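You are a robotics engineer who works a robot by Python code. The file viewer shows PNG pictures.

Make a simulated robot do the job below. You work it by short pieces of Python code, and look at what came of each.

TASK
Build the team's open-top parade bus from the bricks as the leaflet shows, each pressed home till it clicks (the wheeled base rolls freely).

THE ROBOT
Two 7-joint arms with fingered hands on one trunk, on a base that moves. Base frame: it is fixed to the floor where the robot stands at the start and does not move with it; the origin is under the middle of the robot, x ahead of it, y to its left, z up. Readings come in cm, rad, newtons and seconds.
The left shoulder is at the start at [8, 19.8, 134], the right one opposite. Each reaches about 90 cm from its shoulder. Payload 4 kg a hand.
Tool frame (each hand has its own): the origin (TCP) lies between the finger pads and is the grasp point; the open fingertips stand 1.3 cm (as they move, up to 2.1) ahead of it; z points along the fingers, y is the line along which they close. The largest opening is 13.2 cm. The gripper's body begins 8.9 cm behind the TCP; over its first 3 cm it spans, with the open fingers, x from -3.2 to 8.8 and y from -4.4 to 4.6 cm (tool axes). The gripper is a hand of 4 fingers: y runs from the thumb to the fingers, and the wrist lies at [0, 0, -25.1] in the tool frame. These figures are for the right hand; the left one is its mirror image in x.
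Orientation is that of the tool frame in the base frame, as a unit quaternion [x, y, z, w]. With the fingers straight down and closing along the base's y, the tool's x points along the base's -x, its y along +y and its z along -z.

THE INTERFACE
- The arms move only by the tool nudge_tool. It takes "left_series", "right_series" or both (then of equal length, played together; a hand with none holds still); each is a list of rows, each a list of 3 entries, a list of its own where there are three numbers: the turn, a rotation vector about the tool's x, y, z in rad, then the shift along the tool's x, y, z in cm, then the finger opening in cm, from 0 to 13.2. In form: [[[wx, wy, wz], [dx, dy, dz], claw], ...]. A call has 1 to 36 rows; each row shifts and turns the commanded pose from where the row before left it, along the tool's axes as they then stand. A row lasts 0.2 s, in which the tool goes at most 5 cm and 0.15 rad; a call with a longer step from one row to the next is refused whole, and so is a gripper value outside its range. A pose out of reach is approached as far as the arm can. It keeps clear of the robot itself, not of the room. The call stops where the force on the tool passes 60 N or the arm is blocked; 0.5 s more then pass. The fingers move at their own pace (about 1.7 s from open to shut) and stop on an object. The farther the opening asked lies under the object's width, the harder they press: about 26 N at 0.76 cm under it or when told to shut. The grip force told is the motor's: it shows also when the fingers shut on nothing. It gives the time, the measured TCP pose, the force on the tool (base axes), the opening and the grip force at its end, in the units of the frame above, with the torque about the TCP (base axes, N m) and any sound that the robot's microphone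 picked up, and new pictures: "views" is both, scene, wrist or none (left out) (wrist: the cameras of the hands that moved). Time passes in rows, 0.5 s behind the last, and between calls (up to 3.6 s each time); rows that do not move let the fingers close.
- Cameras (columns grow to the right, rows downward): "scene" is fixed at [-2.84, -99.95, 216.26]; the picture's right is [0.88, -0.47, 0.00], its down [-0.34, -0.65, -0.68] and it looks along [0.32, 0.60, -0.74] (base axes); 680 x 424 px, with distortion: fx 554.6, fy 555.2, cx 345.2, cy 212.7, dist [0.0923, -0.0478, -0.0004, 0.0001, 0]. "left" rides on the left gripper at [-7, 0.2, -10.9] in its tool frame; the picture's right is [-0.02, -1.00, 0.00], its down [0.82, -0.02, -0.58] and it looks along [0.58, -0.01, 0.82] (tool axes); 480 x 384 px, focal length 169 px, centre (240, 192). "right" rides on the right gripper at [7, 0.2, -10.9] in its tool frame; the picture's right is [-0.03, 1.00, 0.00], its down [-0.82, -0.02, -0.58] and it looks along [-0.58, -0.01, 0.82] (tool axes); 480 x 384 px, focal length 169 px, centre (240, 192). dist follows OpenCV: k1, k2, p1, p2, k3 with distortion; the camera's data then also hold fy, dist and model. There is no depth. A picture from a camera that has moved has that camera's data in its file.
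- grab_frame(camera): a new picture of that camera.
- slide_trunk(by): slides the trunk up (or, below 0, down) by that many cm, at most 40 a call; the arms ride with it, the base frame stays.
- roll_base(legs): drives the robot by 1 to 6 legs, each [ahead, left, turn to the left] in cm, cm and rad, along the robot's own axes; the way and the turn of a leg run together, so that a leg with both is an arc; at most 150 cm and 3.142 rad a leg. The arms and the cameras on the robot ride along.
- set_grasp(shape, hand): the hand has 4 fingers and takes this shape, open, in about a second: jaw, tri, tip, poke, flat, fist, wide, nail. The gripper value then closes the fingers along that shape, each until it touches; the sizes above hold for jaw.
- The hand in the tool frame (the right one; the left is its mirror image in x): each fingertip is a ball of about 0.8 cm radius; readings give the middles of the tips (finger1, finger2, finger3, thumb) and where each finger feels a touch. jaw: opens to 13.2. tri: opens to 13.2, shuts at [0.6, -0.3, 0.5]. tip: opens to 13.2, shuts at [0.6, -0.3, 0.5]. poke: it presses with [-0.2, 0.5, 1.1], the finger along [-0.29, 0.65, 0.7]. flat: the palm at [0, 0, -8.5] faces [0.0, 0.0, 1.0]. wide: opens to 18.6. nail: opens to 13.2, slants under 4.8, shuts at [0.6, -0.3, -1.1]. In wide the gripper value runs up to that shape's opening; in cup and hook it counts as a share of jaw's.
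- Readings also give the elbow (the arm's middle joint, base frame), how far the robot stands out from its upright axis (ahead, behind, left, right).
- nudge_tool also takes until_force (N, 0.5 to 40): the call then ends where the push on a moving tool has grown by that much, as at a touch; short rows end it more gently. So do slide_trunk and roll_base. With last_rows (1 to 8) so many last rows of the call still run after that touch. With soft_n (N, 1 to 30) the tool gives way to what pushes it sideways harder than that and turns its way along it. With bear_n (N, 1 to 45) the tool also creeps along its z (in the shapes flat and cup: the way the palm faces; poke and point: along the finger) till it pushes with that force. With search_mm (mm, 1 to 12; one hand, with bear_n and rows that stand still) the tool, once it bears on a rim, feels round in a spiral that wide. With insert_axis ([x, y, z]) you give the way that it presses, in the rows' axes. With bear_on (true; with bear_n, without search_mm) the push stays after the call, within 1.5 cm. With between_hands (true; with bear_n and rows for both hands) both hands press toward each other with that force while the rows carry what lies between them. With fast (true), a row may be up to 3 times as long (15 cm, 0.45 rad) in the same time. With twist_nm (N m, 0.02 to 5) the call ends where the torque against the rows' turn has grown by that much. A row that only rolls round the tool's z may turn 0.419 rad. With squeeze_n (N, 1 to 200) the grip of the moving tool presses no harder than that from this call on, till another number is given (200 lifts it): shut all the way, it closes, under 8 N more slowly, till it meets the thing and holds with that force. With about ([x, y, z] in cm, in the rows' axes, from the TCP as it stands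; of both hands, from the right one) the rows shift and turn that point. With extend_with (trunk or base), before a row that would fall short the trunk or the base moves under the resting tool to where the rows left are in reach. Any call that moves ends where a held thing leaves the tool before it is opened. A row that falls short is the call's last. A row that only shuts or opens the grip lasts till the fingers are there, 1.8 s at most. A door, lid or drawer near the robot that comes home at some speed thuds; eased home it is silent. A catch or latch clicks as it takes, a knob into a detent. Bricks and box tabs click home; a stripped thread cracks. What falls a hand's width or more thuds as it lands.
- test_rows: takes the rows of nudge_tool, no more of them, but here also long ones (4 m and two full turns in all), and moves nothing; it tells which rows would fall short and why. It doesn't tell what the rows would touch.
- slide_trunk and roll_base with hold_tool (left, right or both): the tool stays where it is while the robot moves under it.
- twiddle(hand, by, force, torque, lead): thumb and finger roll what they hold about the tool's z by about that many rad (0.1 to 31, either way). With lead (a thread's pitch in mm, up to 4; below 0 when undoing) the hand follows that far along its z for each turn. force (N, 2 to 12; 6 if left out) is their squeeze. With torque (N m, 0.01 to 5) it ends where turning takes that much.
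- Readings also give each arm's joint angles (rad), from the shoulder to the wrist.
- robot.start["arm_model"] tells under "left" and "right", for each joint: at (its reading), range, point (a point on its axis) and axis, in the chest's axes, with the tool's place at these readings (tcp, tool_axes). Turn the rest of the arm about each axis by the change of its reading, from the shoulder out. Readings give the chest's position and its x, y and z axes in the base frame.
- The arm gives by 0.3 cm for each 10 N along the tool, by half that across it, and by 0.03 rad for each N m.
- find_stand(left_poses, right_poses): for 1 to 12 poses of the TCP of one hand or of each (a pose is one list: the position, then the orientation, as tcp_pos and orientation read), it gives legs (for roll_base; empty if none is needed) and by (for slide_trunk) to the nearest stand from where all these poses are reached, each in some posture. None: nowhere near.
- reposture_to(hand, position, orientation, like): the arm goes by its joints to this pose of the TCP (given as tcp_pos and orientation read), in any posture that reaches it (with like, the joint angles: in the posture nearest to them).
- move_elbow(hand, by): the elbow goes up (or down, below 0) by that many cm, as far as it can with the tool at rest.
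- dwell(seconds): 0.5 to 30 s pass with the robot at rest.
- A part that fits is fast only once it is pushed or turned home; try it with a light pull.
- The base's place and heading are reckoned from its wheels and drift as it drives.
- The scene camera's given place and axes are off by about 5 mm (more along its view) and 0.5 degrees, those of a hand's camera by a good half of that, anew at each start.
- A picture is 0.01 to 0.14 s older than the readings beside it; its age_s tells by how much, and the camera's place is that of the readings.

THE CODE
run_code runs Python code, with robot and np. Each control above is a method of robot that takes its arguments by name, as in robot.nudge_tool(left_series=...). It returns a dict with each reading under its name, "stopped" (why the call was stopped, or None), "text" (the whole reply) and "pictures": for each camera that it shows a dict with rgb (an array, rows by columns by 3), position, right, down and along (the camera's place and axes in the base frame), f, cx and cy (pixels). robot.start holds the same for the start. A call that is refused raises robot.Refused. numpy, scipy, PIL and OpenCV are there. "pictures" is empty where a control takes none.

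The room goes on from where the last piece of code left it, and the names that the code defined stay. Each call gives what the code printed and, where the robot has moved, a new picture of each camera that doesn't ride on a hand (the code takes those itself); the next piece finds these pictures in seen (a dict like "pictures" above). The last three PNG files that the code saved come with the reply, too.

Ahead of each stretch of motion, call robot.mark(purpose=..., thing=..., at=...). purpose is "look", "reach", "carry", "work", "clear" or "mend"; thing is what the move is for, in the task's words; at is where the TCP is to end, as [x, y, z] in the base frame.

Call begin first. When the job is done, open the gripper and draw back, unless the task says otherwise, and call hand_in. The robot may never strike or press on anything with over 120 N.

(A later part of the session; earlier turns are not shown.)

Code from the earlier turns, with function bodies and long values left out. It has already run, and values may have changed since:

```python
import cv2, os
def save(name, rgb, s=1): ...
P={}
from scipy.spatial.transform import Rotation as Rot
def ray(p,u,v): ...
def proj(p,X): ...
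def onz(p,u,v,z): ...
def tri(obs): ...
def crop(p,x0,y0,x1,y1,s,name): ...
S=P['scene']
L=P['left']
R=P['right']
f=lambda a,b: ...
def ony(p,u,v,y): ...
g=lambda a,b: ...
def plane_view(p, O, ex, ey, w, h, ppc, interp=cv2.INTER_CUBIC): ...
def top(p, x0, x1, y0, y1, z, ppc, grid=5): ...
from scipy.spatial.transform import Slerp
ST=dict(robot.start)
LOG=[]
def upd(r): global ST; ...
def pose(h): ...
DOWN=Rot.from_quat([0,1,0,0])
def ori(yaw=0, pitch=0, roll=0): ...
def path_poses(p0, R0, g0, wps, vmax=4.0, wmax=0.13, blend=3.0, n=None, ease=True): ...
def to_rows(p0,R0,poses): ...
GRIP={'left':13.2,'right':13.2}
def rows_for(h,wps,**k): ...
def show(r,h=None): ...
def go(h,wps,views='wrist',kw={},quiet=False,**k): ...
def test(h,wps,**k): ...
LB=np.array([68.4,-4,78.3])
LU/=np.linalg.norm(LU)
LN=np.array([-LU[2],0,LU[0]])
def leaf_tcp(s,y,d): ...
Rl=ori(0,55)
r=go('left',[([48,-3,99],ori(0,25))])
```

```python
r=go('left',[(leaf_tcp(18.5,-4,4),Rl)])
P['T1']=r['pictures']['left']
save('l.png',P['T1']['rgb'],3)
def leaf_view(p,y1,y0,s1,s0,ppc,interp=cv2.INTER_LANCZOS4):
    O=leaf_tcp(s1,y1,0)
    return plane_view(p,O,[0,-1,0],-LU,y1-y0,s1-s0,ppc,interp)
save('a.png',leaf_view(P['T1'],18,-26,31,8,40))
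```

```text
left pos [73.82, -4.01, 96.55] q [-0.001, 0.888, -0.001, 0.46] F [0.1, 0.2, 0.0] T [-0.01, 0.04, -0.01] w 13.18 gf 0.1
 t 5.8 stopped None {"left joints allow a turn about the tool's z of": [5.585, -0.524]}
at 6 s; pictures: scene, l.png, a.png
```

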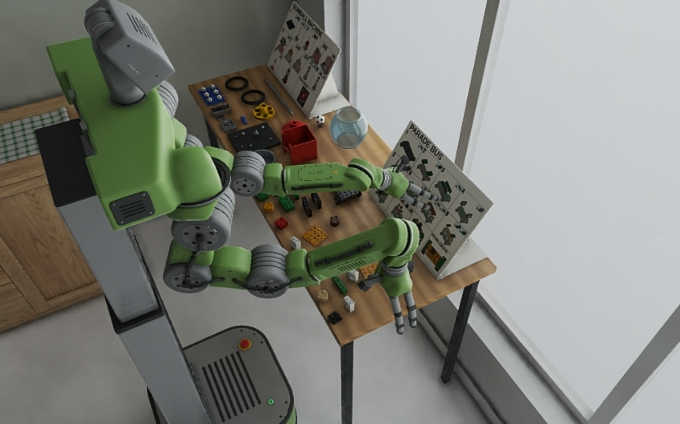

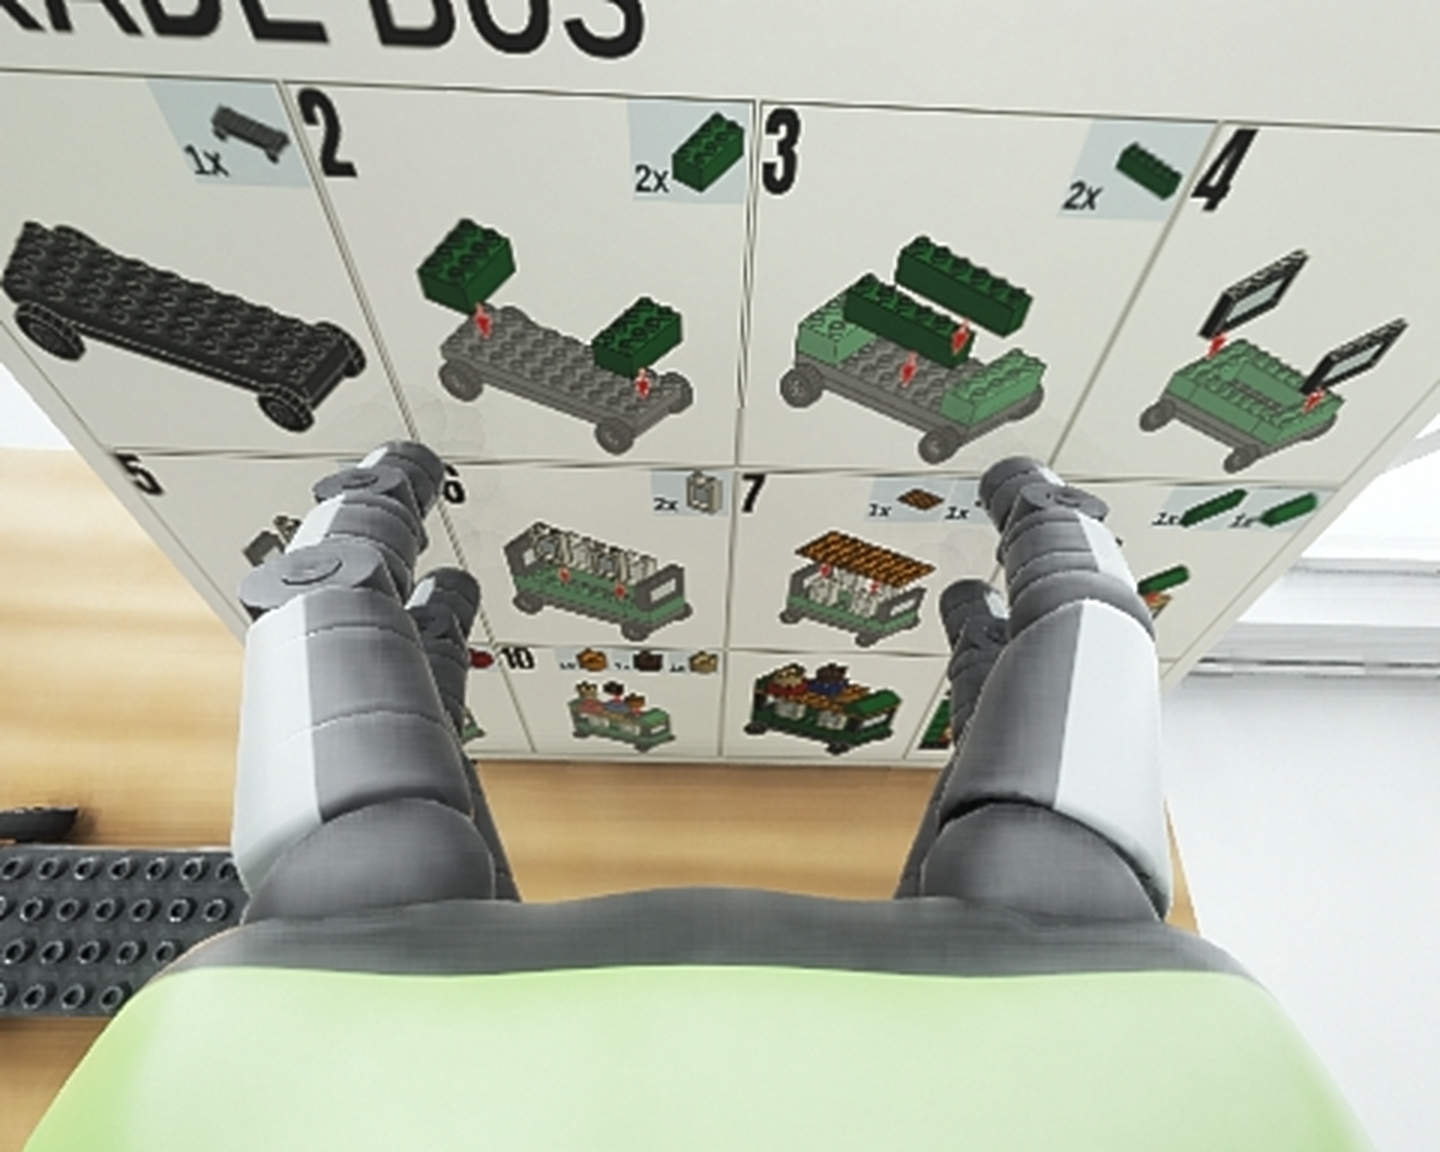

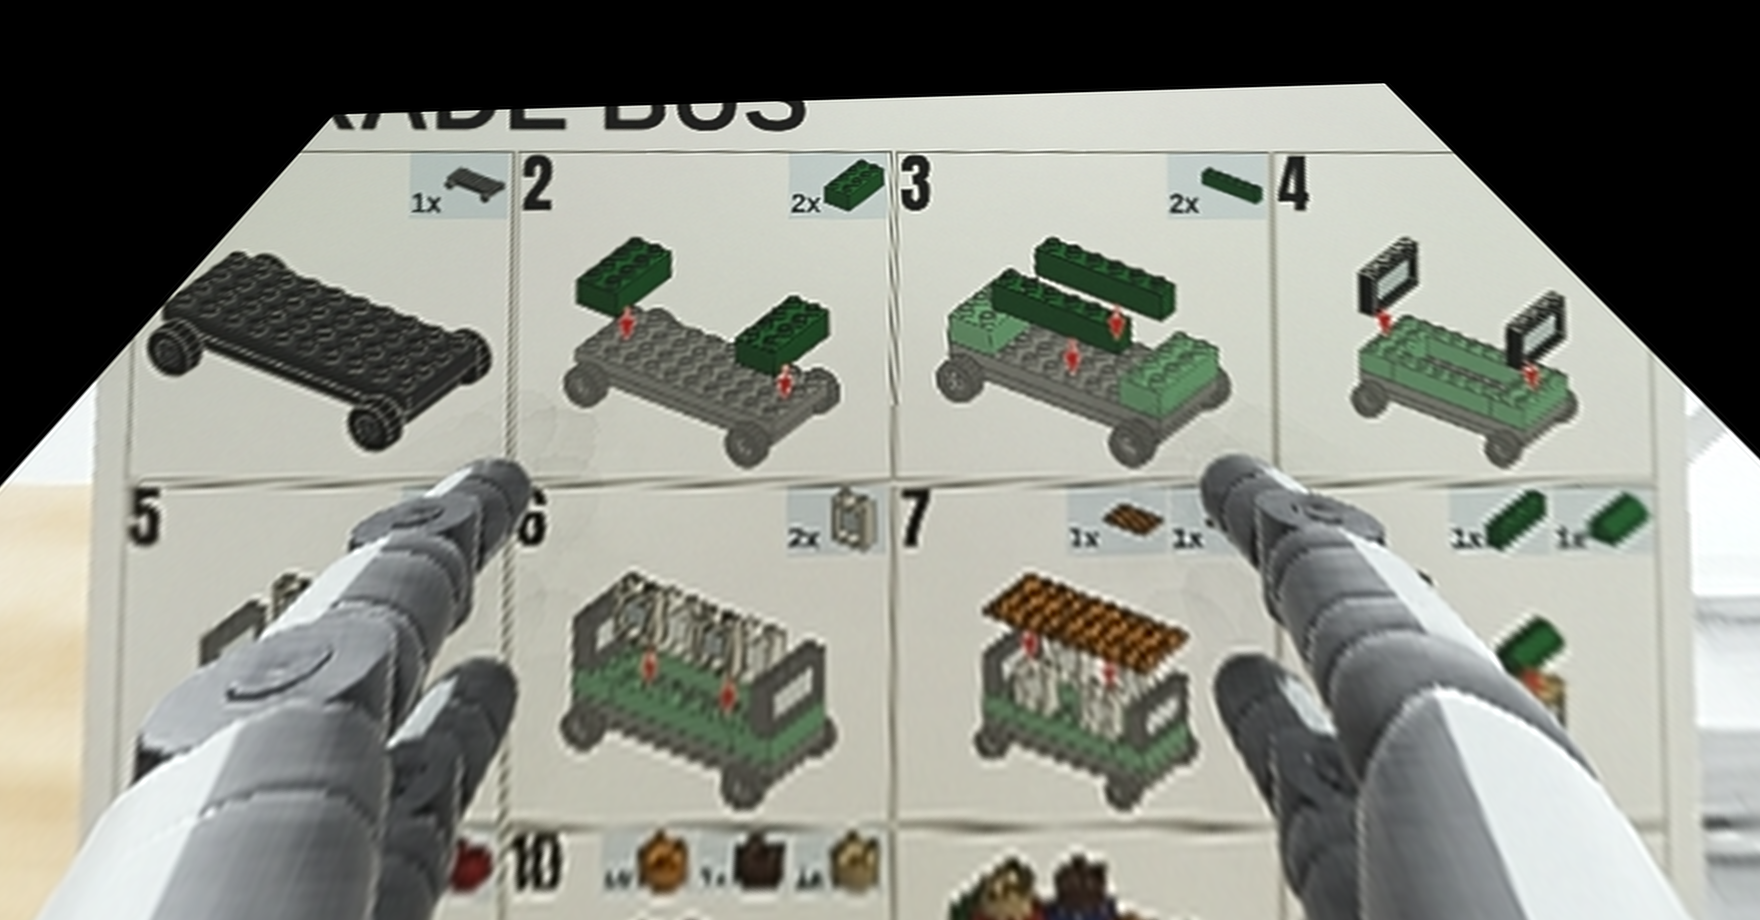

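```python
h3=lambda a,b:(a/3-1/3,b/3-1/3)
X,e=tri([(P['L1'],*h3(752,140)),(P['T1'],*h3(721,757))]); print(X,e,(X-LB)@LN)
X,e=tri([(P['L1'],*h3(577,134)),(P['T1'],*h3(536,753))]); print(X,e,(X-LB)@LN)
r=go('left',[(leaf_tcp(9.3,-4,3.5),Rl)])
P['T2']=r['pictures']['left']
save('l.png',P['T2']['rgb'],3)
save('a.png',leaf_view(P['T2'],16,-4,19.5,9.5,80))
save('b.png',leaf_view(P['T2'],-4,-24,19.5,9.5,80))
```

```text
[69.09519992 -4.35679235 79.27752511] [0.06, 0.06] -0.14253671005298163
[69.0995843   5.5658666  79.33307568] [0.01, 0.01] -0.11979863091216605
left pos [69.76, -3.95, 88.16] q [-0.003, 0.887, 0.0, 0.462] F [0.4, 0.0, -1.0] T [-0.01, 0.0, -0.01] w 13.18 gf 0.2
 t 7.1 stopped None {"left joints allow a turn about the tool's z of": [5.76, -0.349]}
at 7 s; pictures: scene, l.png, a.png, b.png
```

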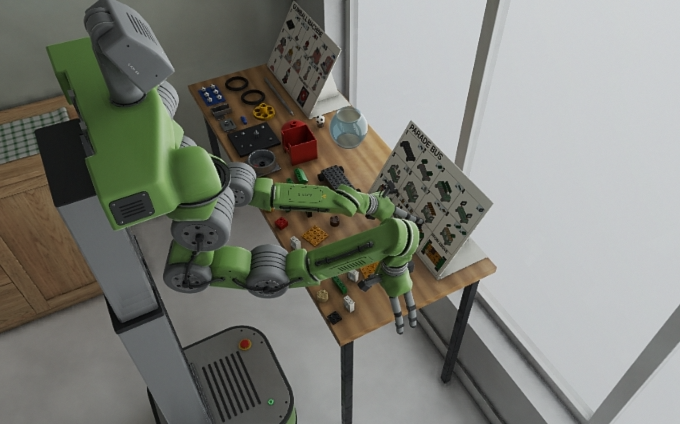

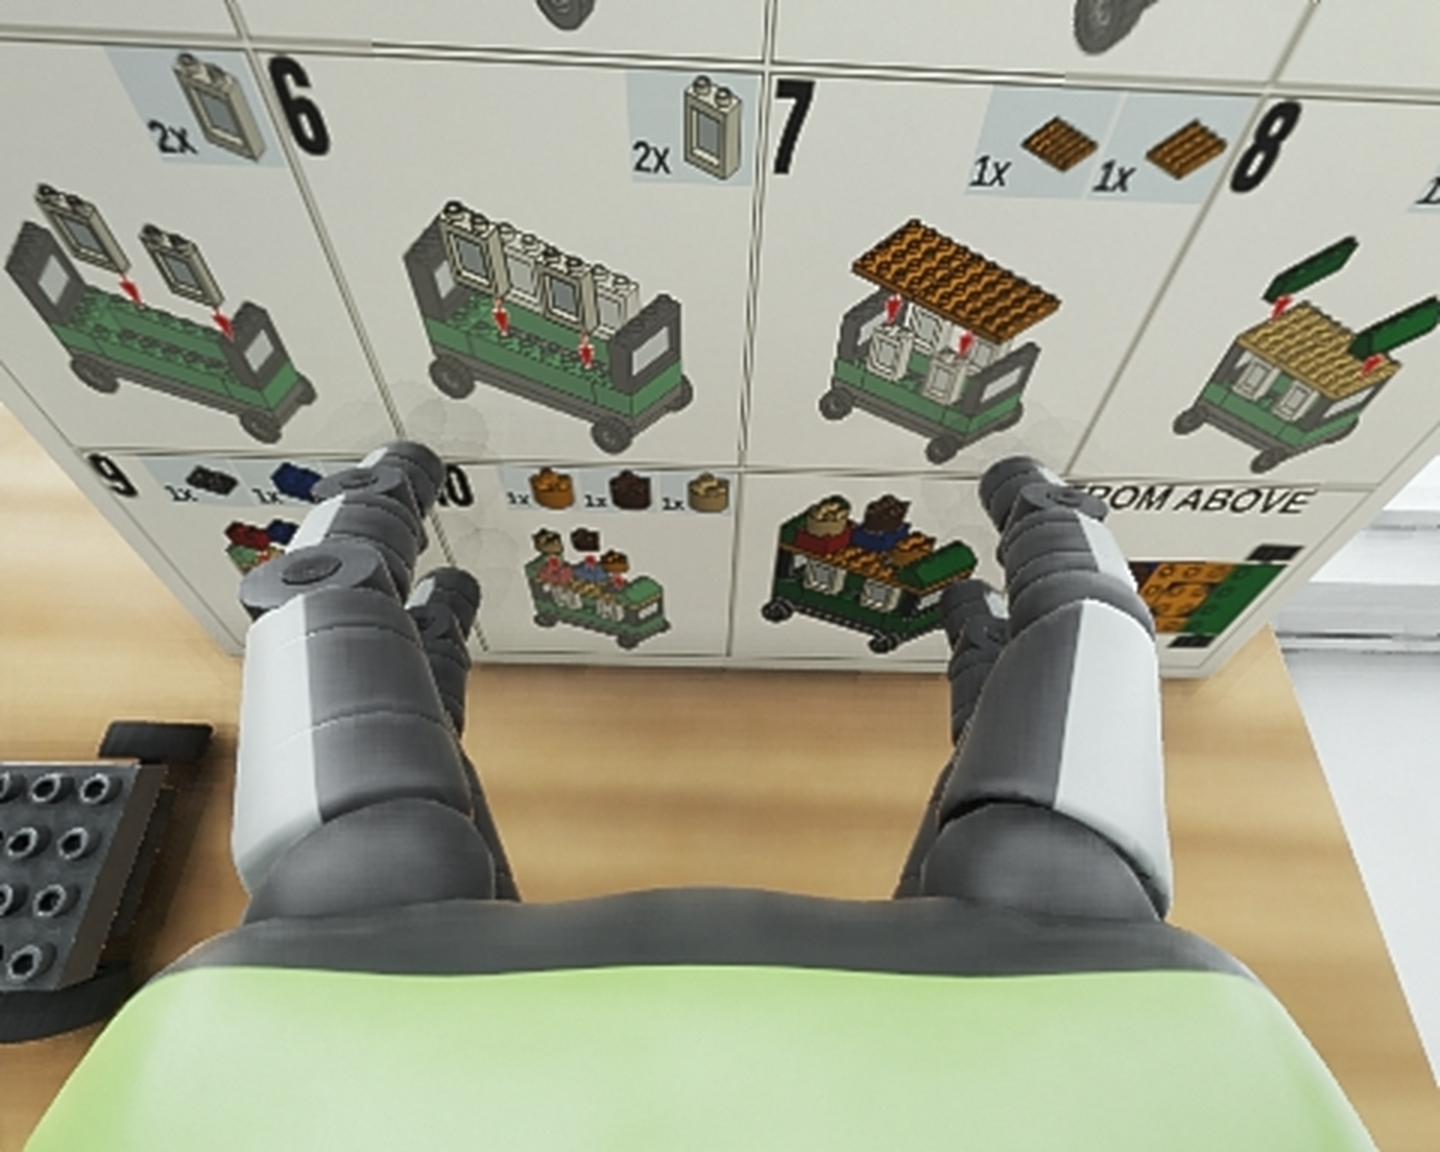

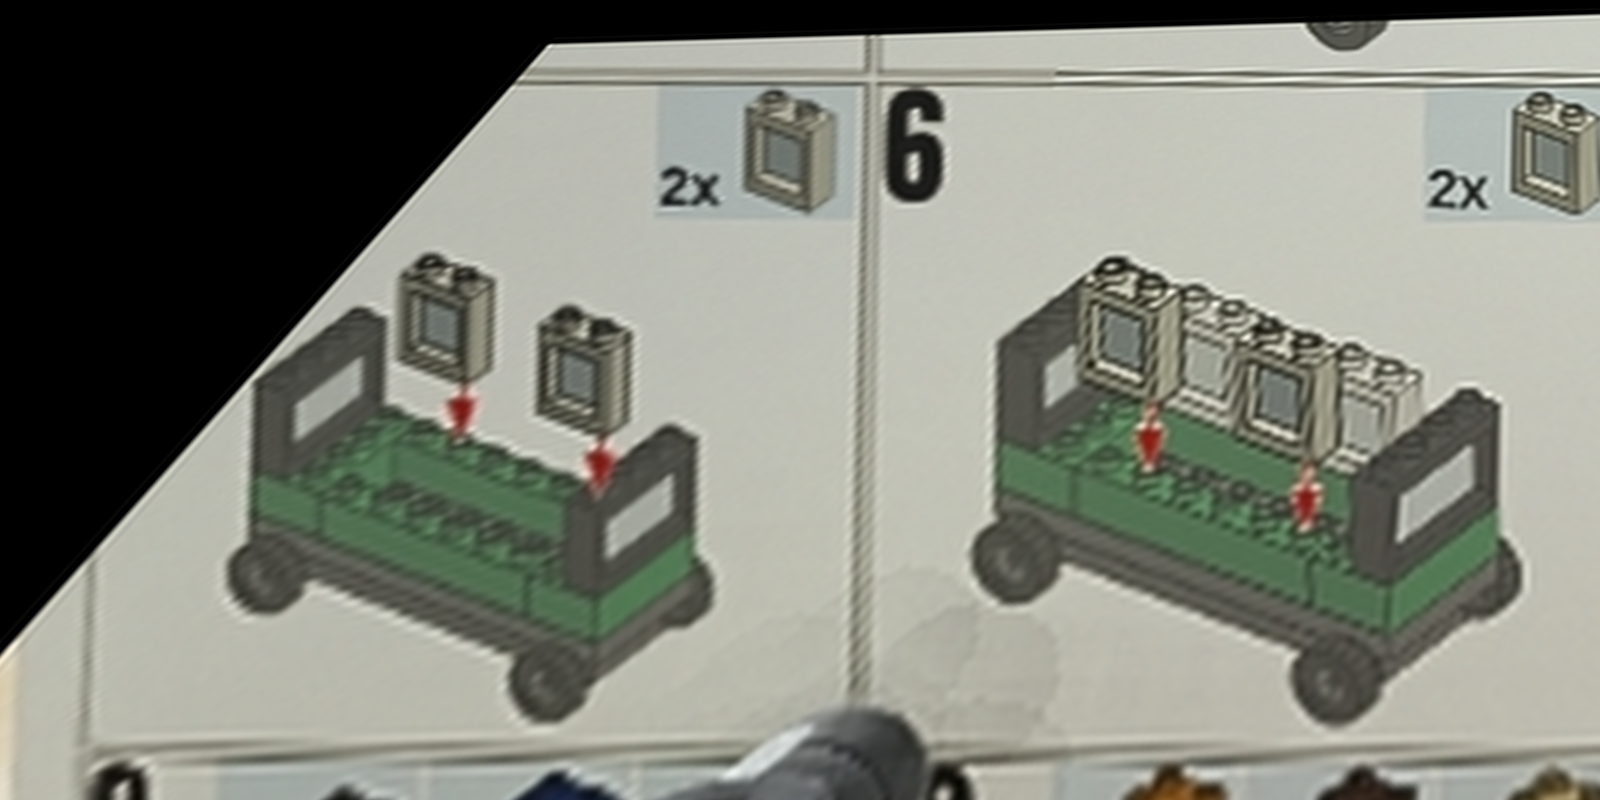

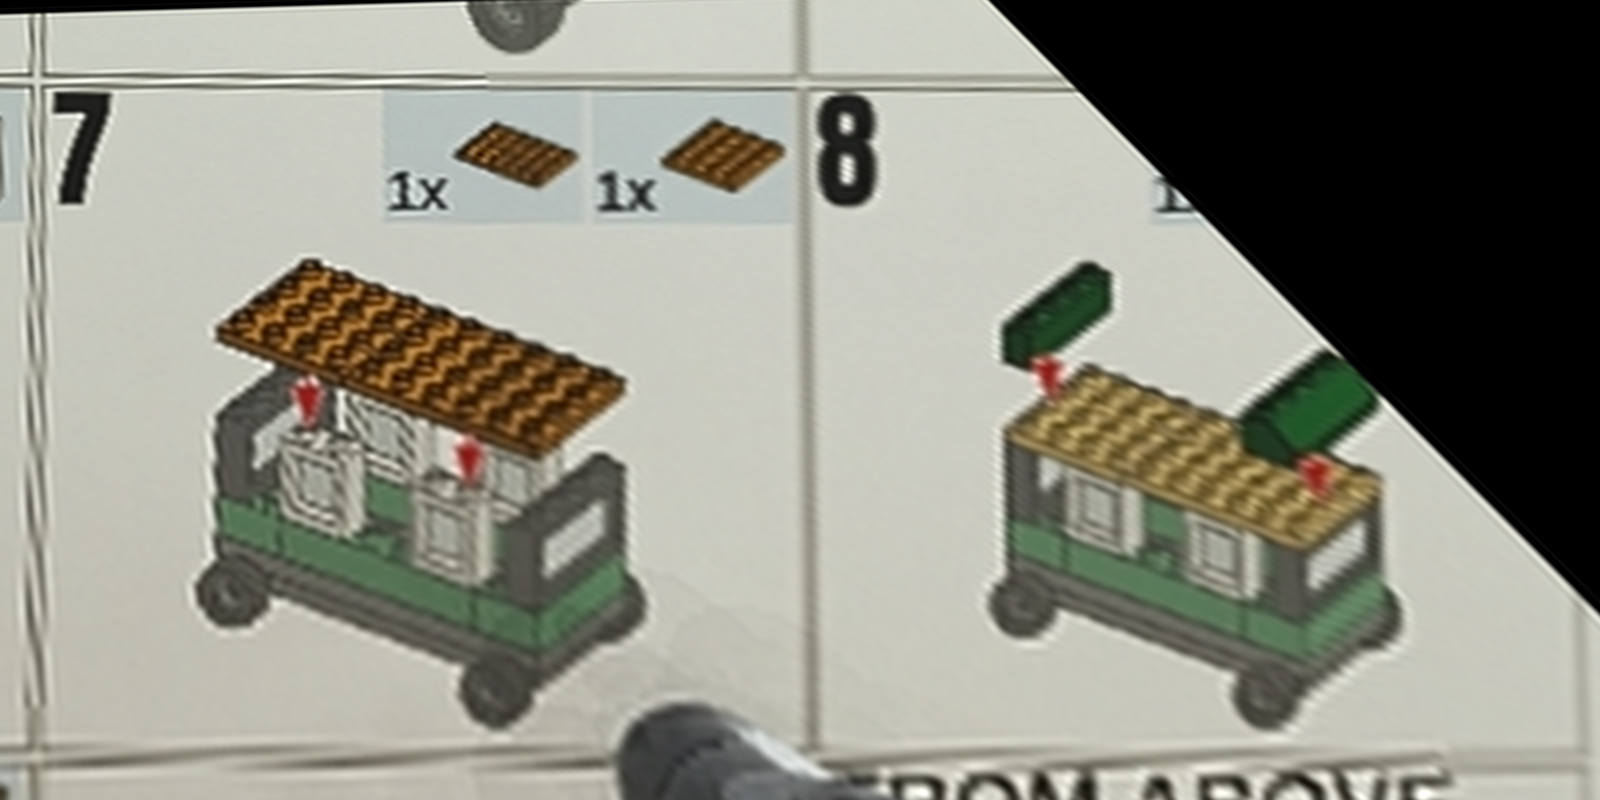

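```python
r=go('left',[(leaf_tcp(2.8,-5,3.6),Rl,1.5)],n=8)
P['T3']=robot.grab_frame(camera='left')['pictures']['left']
save('l.png',P['T3']['rgb'],3)
save('a.png',leaf_view(P['T3'],16,-4,10.5,0.5,80))
save('b.png',leaf_view(P['T3'],-4,-24,10.5,0.5,80))
```

```text
left pos [66.66, -5.06, 82.21] q [0.004, 0.887, 0.002, 0.462] F [0.2, 0.2, 0.2] T [0.02, 0.01, 0.0] w 2.88 gf 0.1
 t 9.2 stopped None {"left joints allow a turn about the tool's z of": [6.109, -0.175]}
at 9 s; pictures: scene, l.png, a.png, b.png
```

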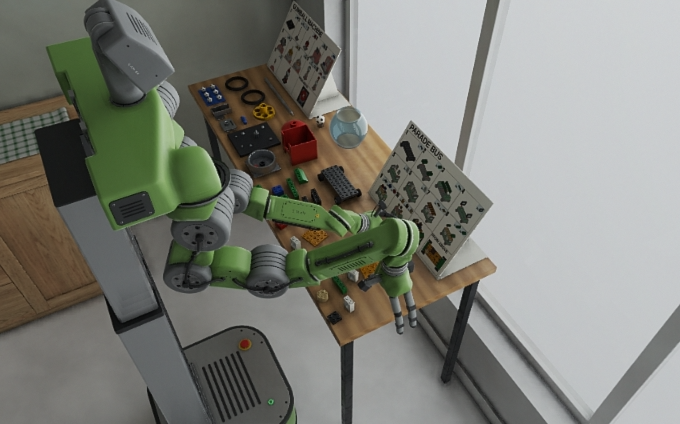

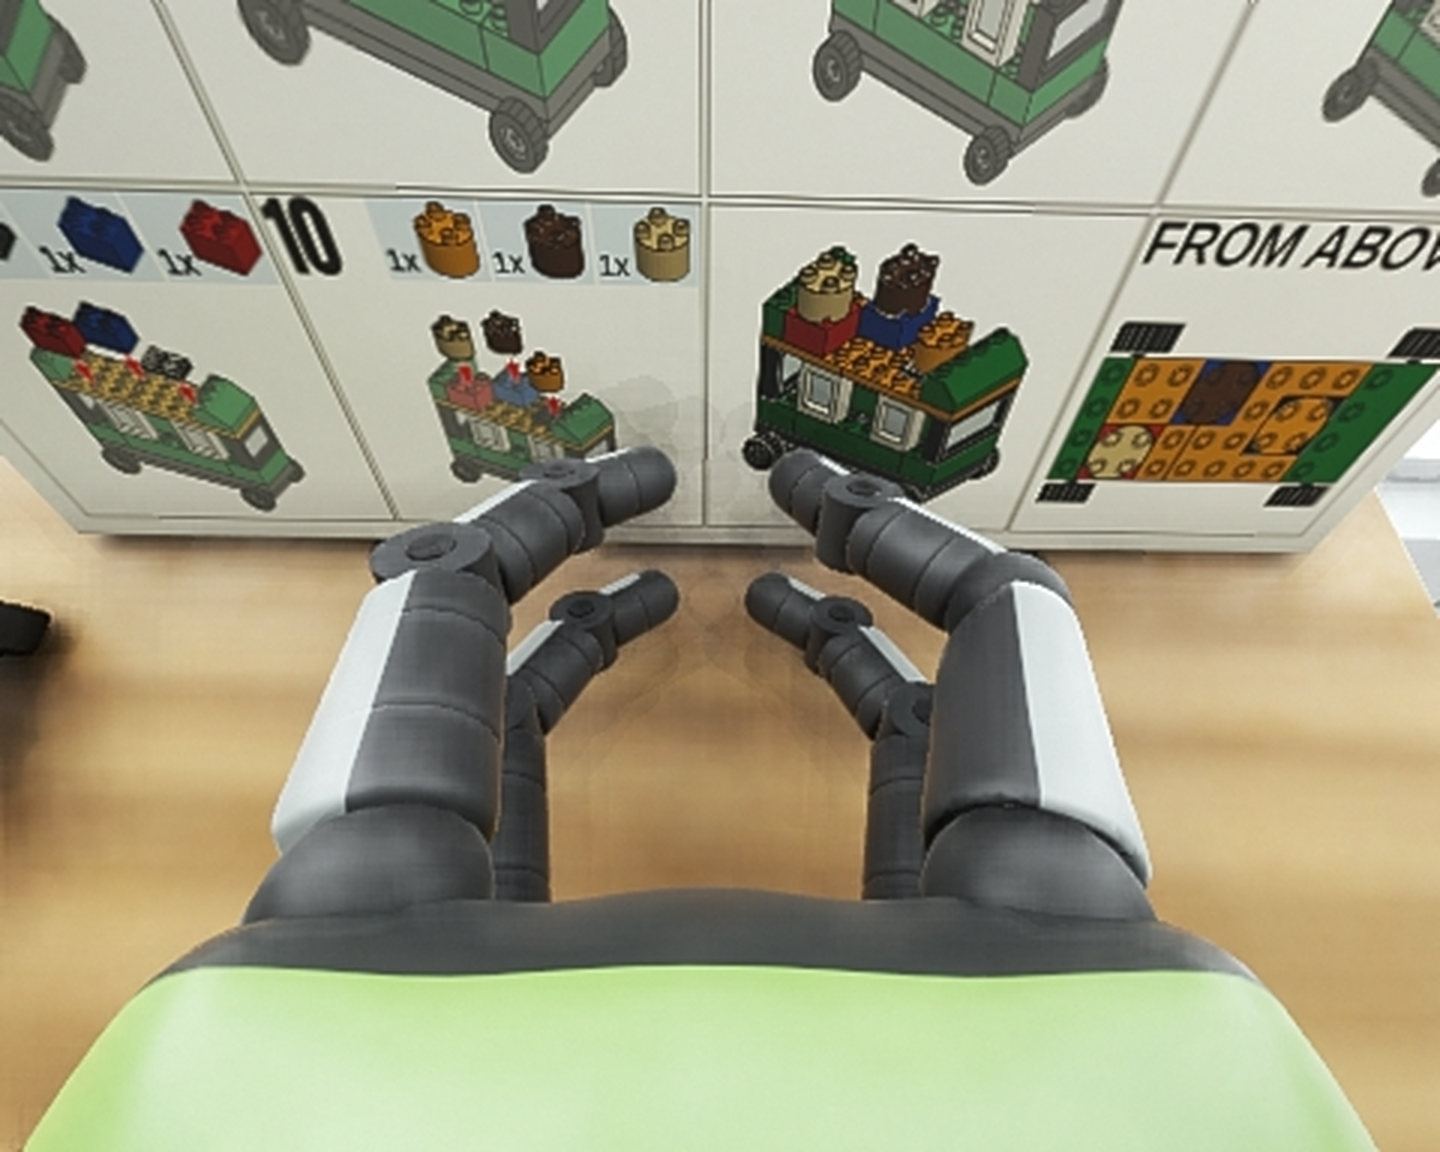

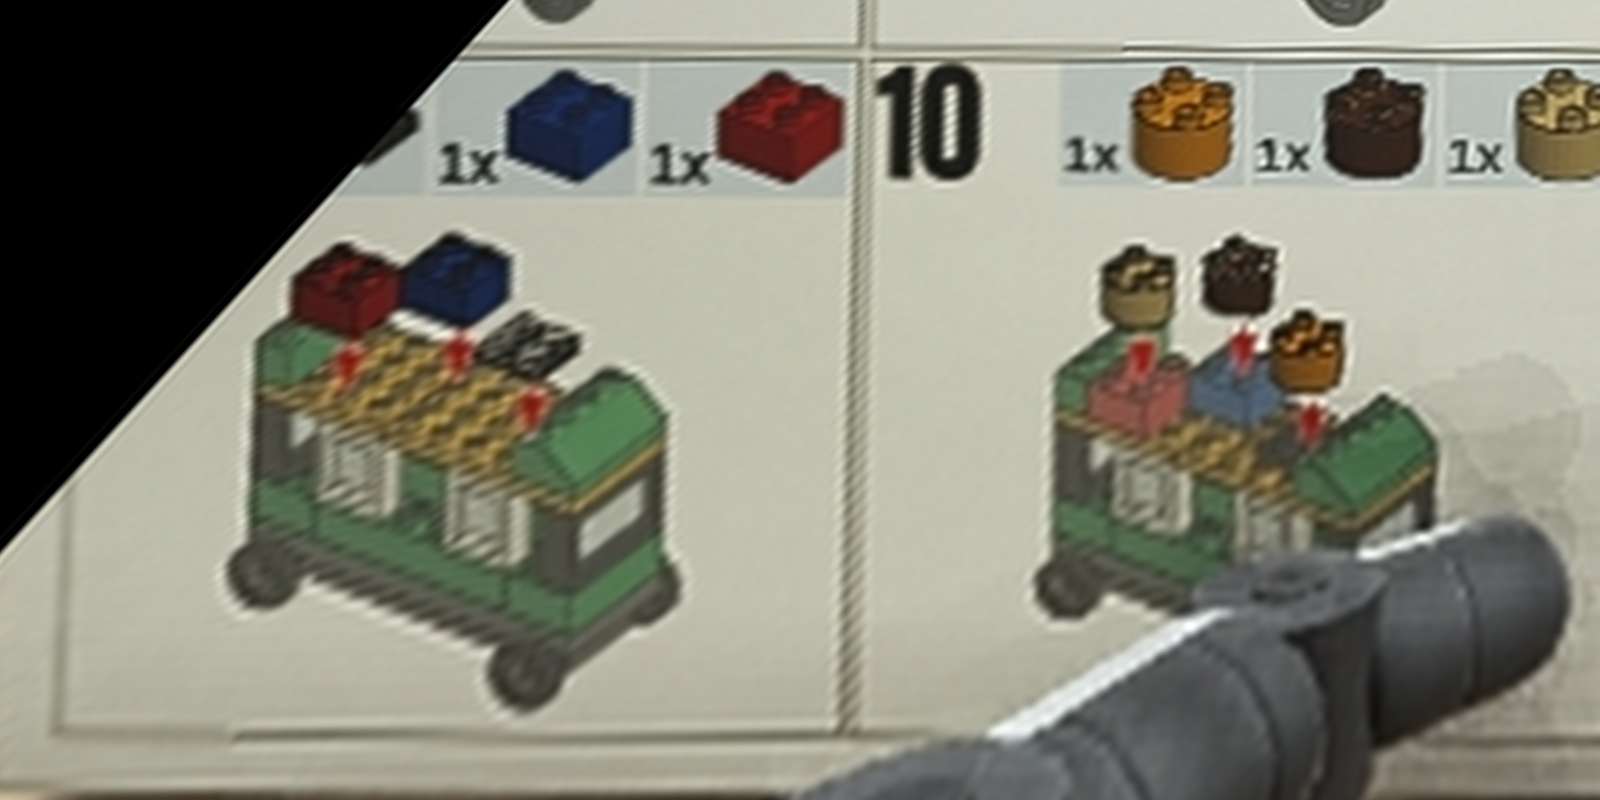

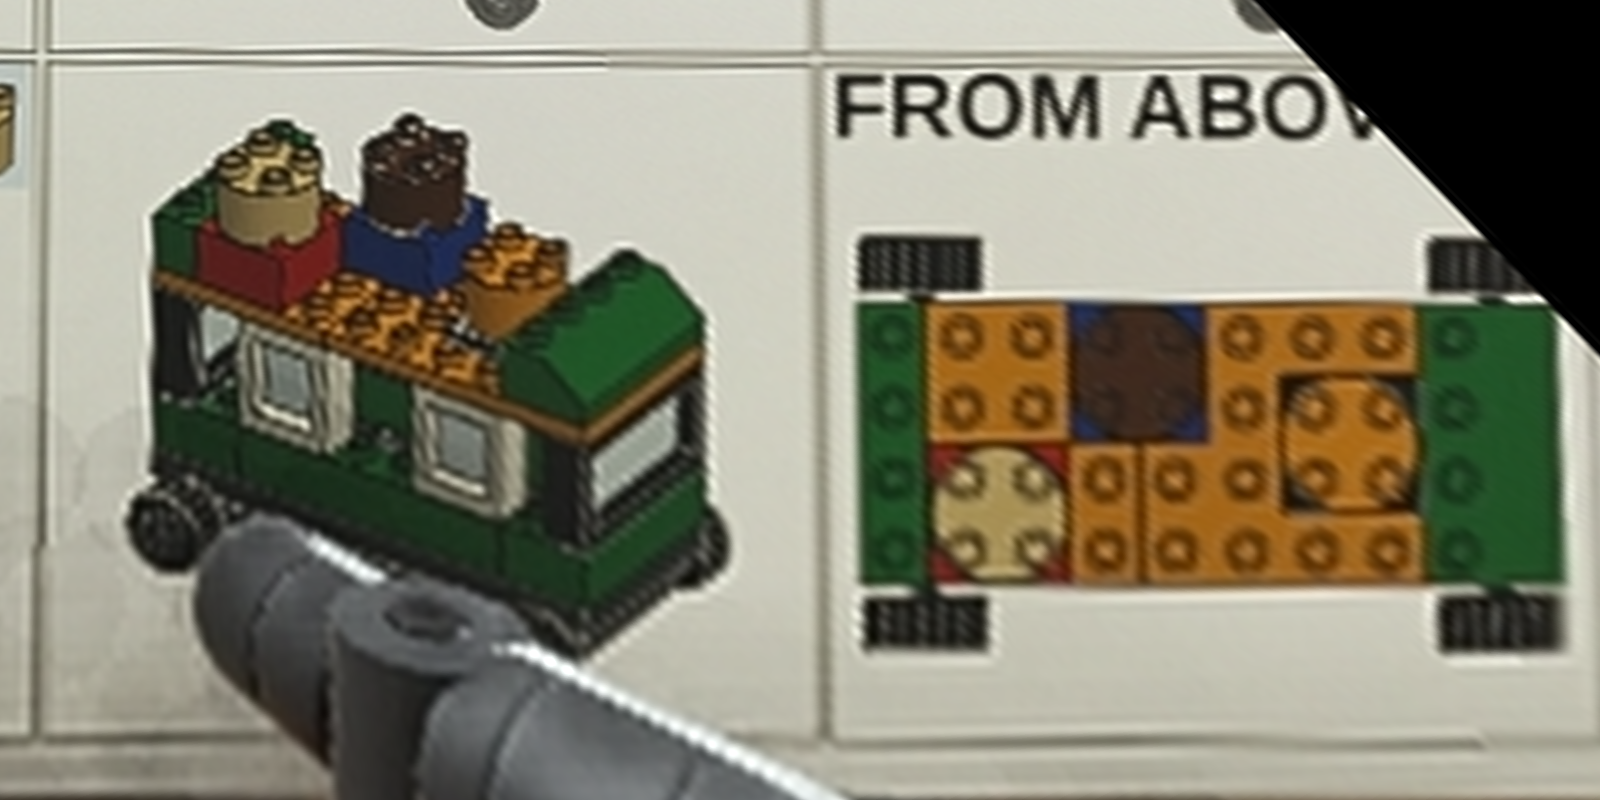

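```python
P['L0']=L
print(LOG[-1]['text'])
crop(P['L0'],265,0,420,100,10,'a.png')
crop(P['T1'],0,260,100,350,10,'b.png')
crop(P['T2'],0,235,80,350,10,'c.png')
for k,r in zip(['L1','T1','T2','T3'],LOG):
    p=P[k]; t=np.array(r['left_tcp_pos']); Q=Rot.from_quat(r['left_orientation'])
    print(k,Q.inv().apply(p['position']-t).round(3),Q.inv().apply(p['right']).round(4),Q.inv().apply(p['along']).round(4))
```

```text
t: 9.2
left_tcp_pos: [66.66, -5.06, 82.21]
left_orientation: [0.004, 0.887, 0.002, 0.462]
left_contact_force: [0.2, 0.2, 0.2]
left_torque: [0.02, 0.01, 0.0]
left_gripper_width: 2.88
left_grasp_force: 0.1
left_shape: jaw
left_fingertips: [[-1.74, 1.85, 0.59], [1.81, 1.8, 0.62], [1.71, -1.81, 0.61], [-1.79, -2.84, 0.57]]
left_joint angles: [-0.576, 0.148, 0.546, 0.681, -0.609, -0.773, 2.81]
left_elbow: [21.47, 11.16, 106.42]
right_tcp_pos: [43.55, -37.54, 99.85]
right_orientation: [0.001, 1.0, 0.0, -0.001]
right_contact_force: [-0.6, 0.3, -0.2]
right_torque: [-0.01, 0.0, 0.01]
right_gripper_width: 13.2
right_grasp_force: 0.0
right_shape: jaw
right_fingertips: [[1.83, 7.44, 0.58], [-1.81, 7.37, 0.54], [-1.81, -7.42, 0.49], [1.77, -7.41, 0.56]]
right_joint angles: [0.463, -0.356, 1.496, 0.918, 1.861, 2.845, -0.171]
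right_elbow: [17.67, -24.63, 113.8]
left joints allow a turn about the tool's z of: [6.109, -0.175]
trunk travel left (down, up): [-74.7, 9.3]
robot x, y, heading: [0.11, 0.04, -0.002]
stands out: [69.7, 27.5, 29.0, 45.8]
chest position: [0.25, -0.27, 133.44]
chest axes: [[1.0, 0.0, -0.0021], [0.0, 1.0, 0.0011], [0.0021, -0.0011, 1.0]]
L1 [ -7.28    0.204 -10.807] [-0.0259 -0.9996  0.0015] [ 0.5761 -0.0137  0.8173]
T1 [ -6.993   0.272 -10.815] [-0.0282 -0.9996  0.0029] [ 0.5744 -0.0139  0.8185]
T2 [ -7.173   0.262 -10.752] [-0.0235 -0.9997 -0.0028] [ 0.5769 -0.0158  0.8167]
T3 [ -7.195   0.233 -10.856] [-2.490e-02 -9.997e-01  7.000e-04] [ 0.5777 -0.0138  0.8162]
at 9 s; pictures: a.png, b.png, c.png
```

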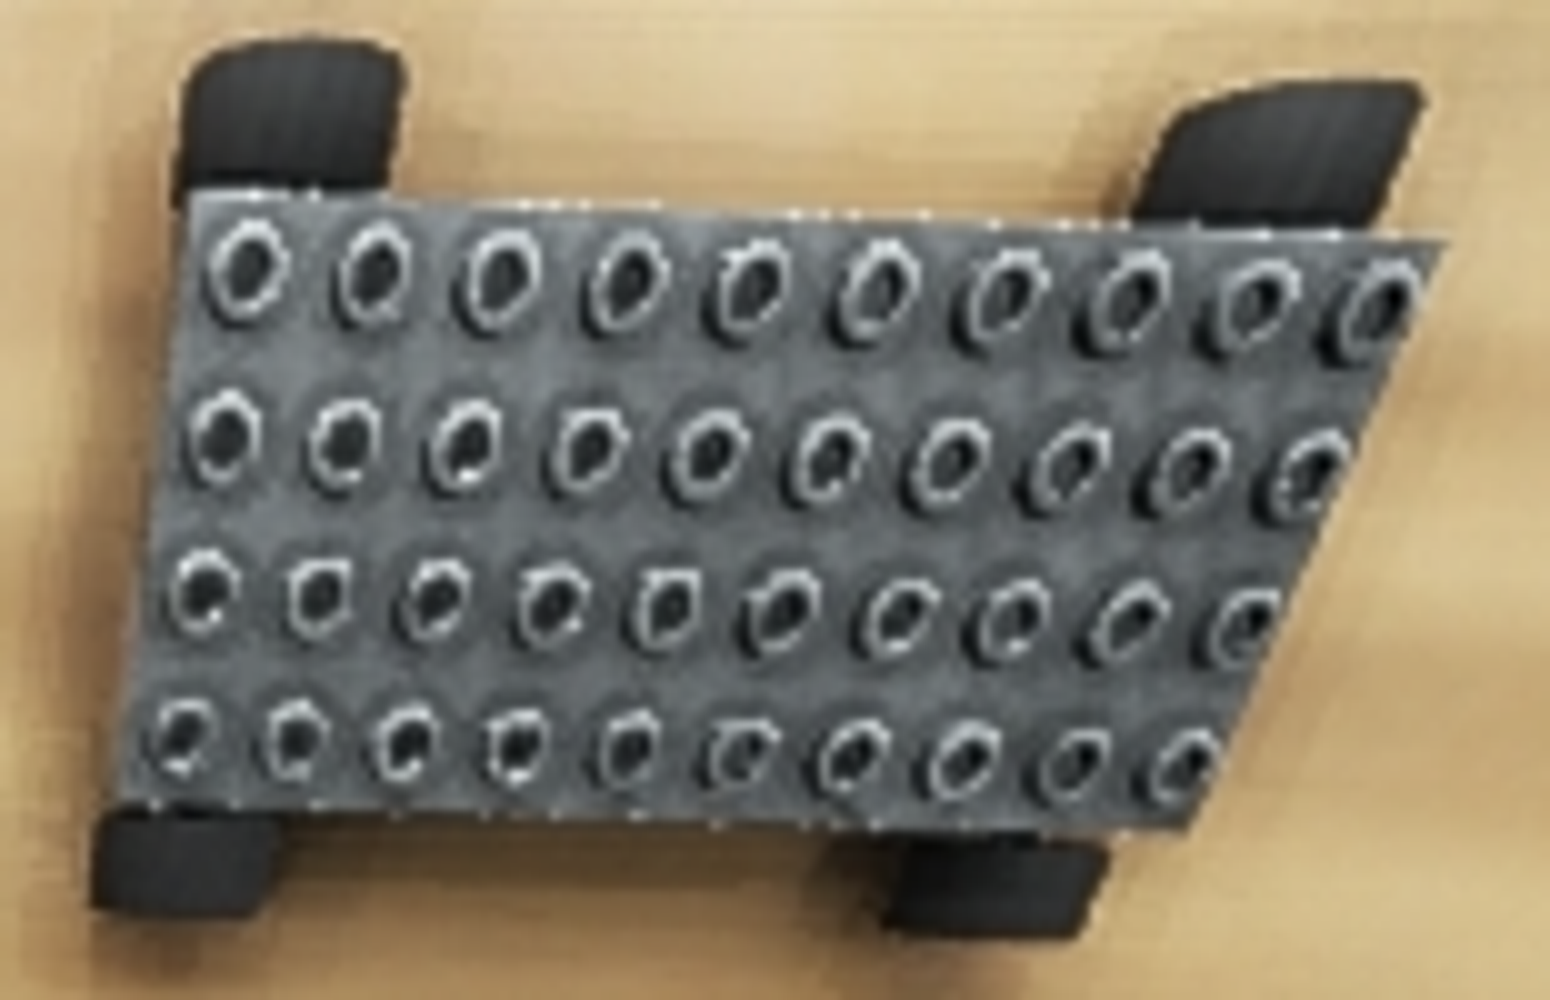

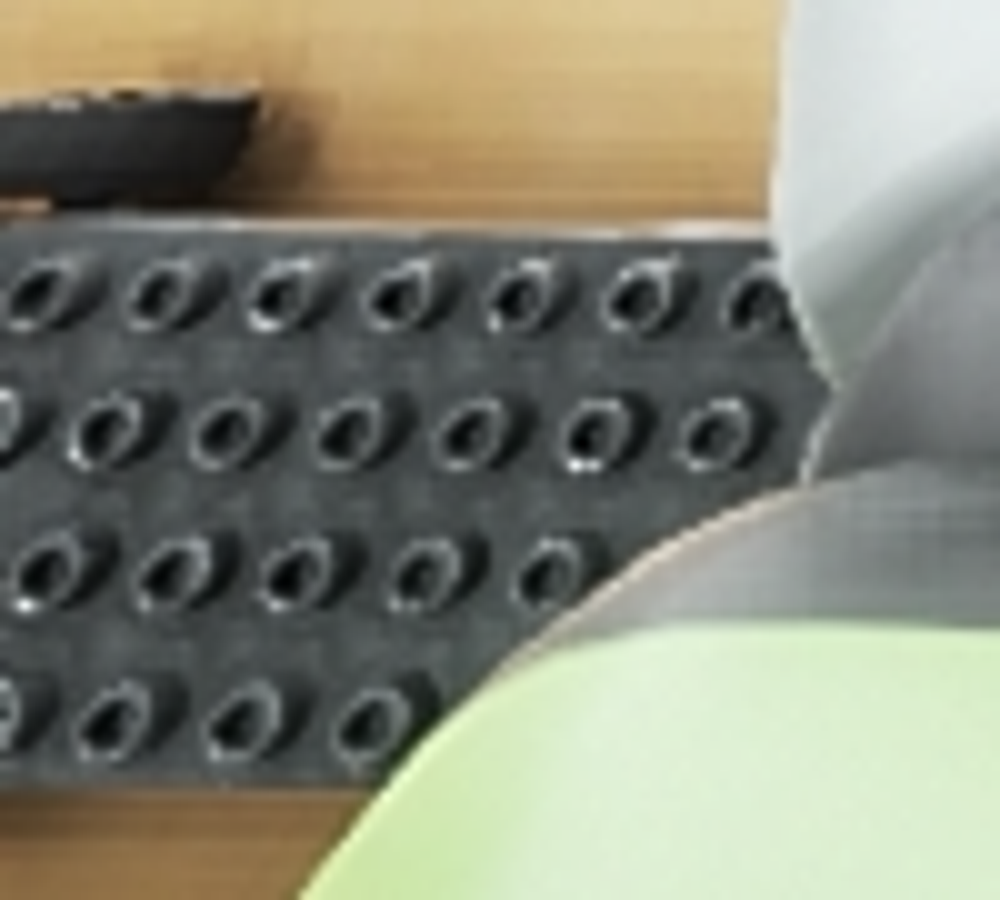

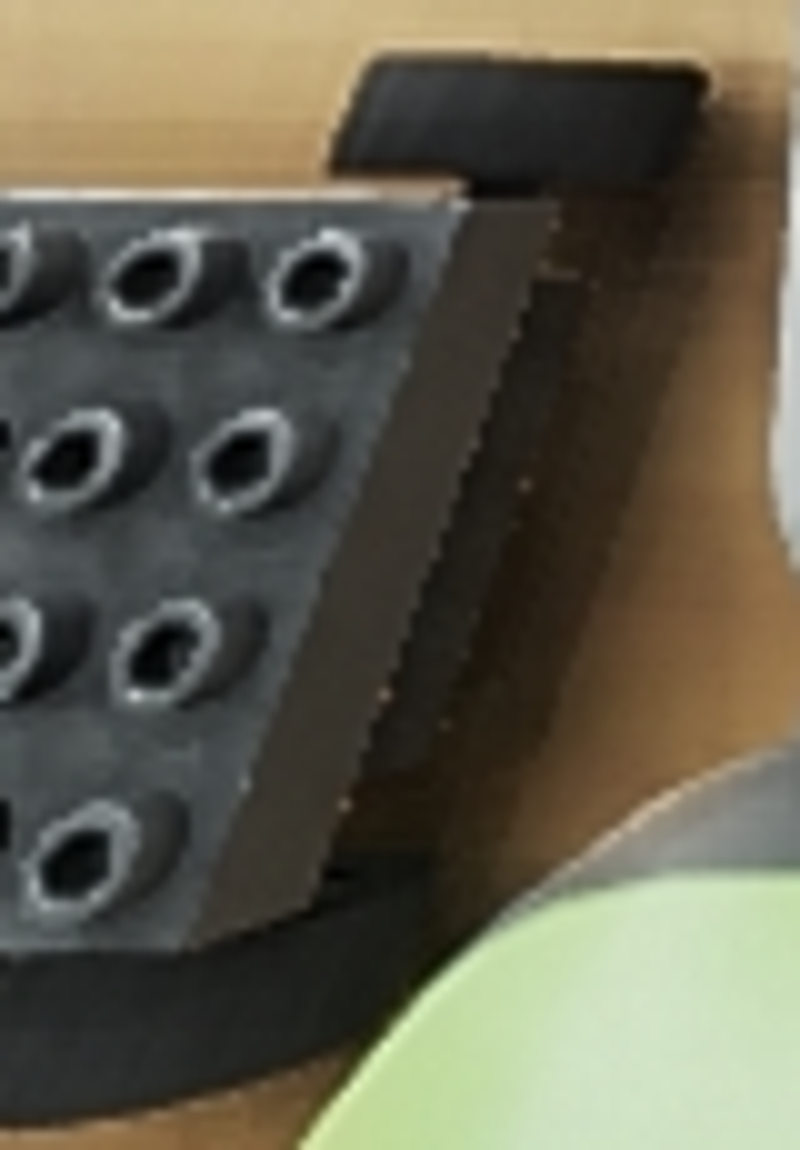

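```python
from scipy import ndimage as ndi
from scipy.optimize import least_squares, minimize
PITCH=1.6
def gray(p,ch=None):
    k='g%s'%str(ch)
    if k not in p:
        a=p['rgb'].astype(np.float32)
        p[k]=a@np.array(ch if ch is not None else [0.3,0.59,0.11],np.float32)
    return p[k]
def samp(p,X,ch=None,order=3):
    X=np.asarray(X); uv=proj(p,X.reshape(-1,3))
    g=gray(p,ch)
    k='sp%s'%str(ch)
    if k not in p: p[k]=ndi.spline_filter(g,3)
    return ndi.map_coordinates(p[k],[uv[:,1]-PIX0,uv[:,0]-PIX0],order=3,prefilter=False,mode='nearest').reshape(X.shape[:-1])
PIX0=0.0
ang=np.linspace(0,2*np.pi,24,endpoint=False); circ=np.stack([np.cos(ang),np.sin(ang),0*ang],-1)
def ring_score(p,C,ch=None,Rm=None):
    c=circ if Rm is None else Rm.apply(circ)
    C=np.asarray(C)[...,None,:]
    ring=np.sqrt(np.clip(samp(p,C+0.39*c,ch),1,None)).mean(-1)
    inn=np.sqrt(np.clip(samp(p,C+0.17*c,ch),1,None)).mean(-1)
    out=np.sqrt(np.clip(samp(p,C+0.60*c,ch),1,None)).mean(-1)
    return ring-0.6*inn-0.4*out
def find_stud(p,C,rad=0.5,ch=None):
    C=np.array(C,float)
    for rr,n in [(rad,15),(rad/5,9),(rad/20,7)]:
        d=np.linspace(-rr,rr,n); G=np.stack(np.meshgrid(d,d,[0],indexing='ij'),-1)[:,:,0]
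        s=ring_score(p,C+G,ch); i=np.unravel_index(s.argmax(),s.shape); C=C+G[i]
    return C,s.max()
def grid_pts(c,yaw,ni,nj,z,pitch=PITCH):
    # i along -y, j along +x at yaw 0
    I,J=np.meshgrid(np.arange(ni)-(ni-1)/2,np.arange(nj)-(nj-1)/2,indexing='ij')
    loc=np.stack([J*pitch,-I*pitch,0*I],-1).reshape(-1,3)
    return Rot.from_euler('z',yaw,degrees=True).apply(loc)+np.array([c[0],c[1],z])
a=tri([(P['L0'],265+24.8-.5,27.2-.5),(P['L1'],*h3(91,204))]);b=tri([(P['L0'],265+118.5-.5,77-.5),(P['L1'],*h3(372,307)),(P['T2'],8.2-.5,235+86-.5)])
print(a,b)
c=(a[0]+b[0])/2
OBS={}
for k in ['L0','L1','T1','T2']:
    G=grid_pts(c,0,10,4,c[2]); o=[]
    for n,Gp in enumerate(G):
        uv=proj(P[k],Gp)[0]
        if not(7<uv[0]<473 and 7<uv[1]<377): continue
        if k=='T1' and (uv[0]>76 or uv[0]+uv[1]*1.3>465): continue
        C,s=find_stud(P[k],Gp); o.append((n,proj(P[k],C)[0],s,C-Gp))
    OBS[k]=o
    D=np.array([x[3] for x in o]); print(k,len(o),D.mean(0).round(3),D.std(0).round(3),np.mean([x[2] for x in o]))
```

```text
(array([63.66242884, 30.97492774, 81.4698596 ]), [0.18, 0.18]) (array([58.92576795, 16.60450344, 81.52247827]), [0.24, 0.19, 0.08])
L0 40 [-0.182  0.025  0.   ] [0.011 0.01  0.   ] 4.670561065208068
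L1 40 [0.226 0.145 0.   ] [0.019 0.022 0.   ] 3.4592788834287505
T1 16 [0.031 0.142 0.   ] [0.021 0.016 0.   ] 4.021986615177354
T2 6 [0.095 0.126 0.   ] [0.014 0.008 0.   ] 6.26767562915573
at 9 s; pictures: none, as the robot has not moved
```

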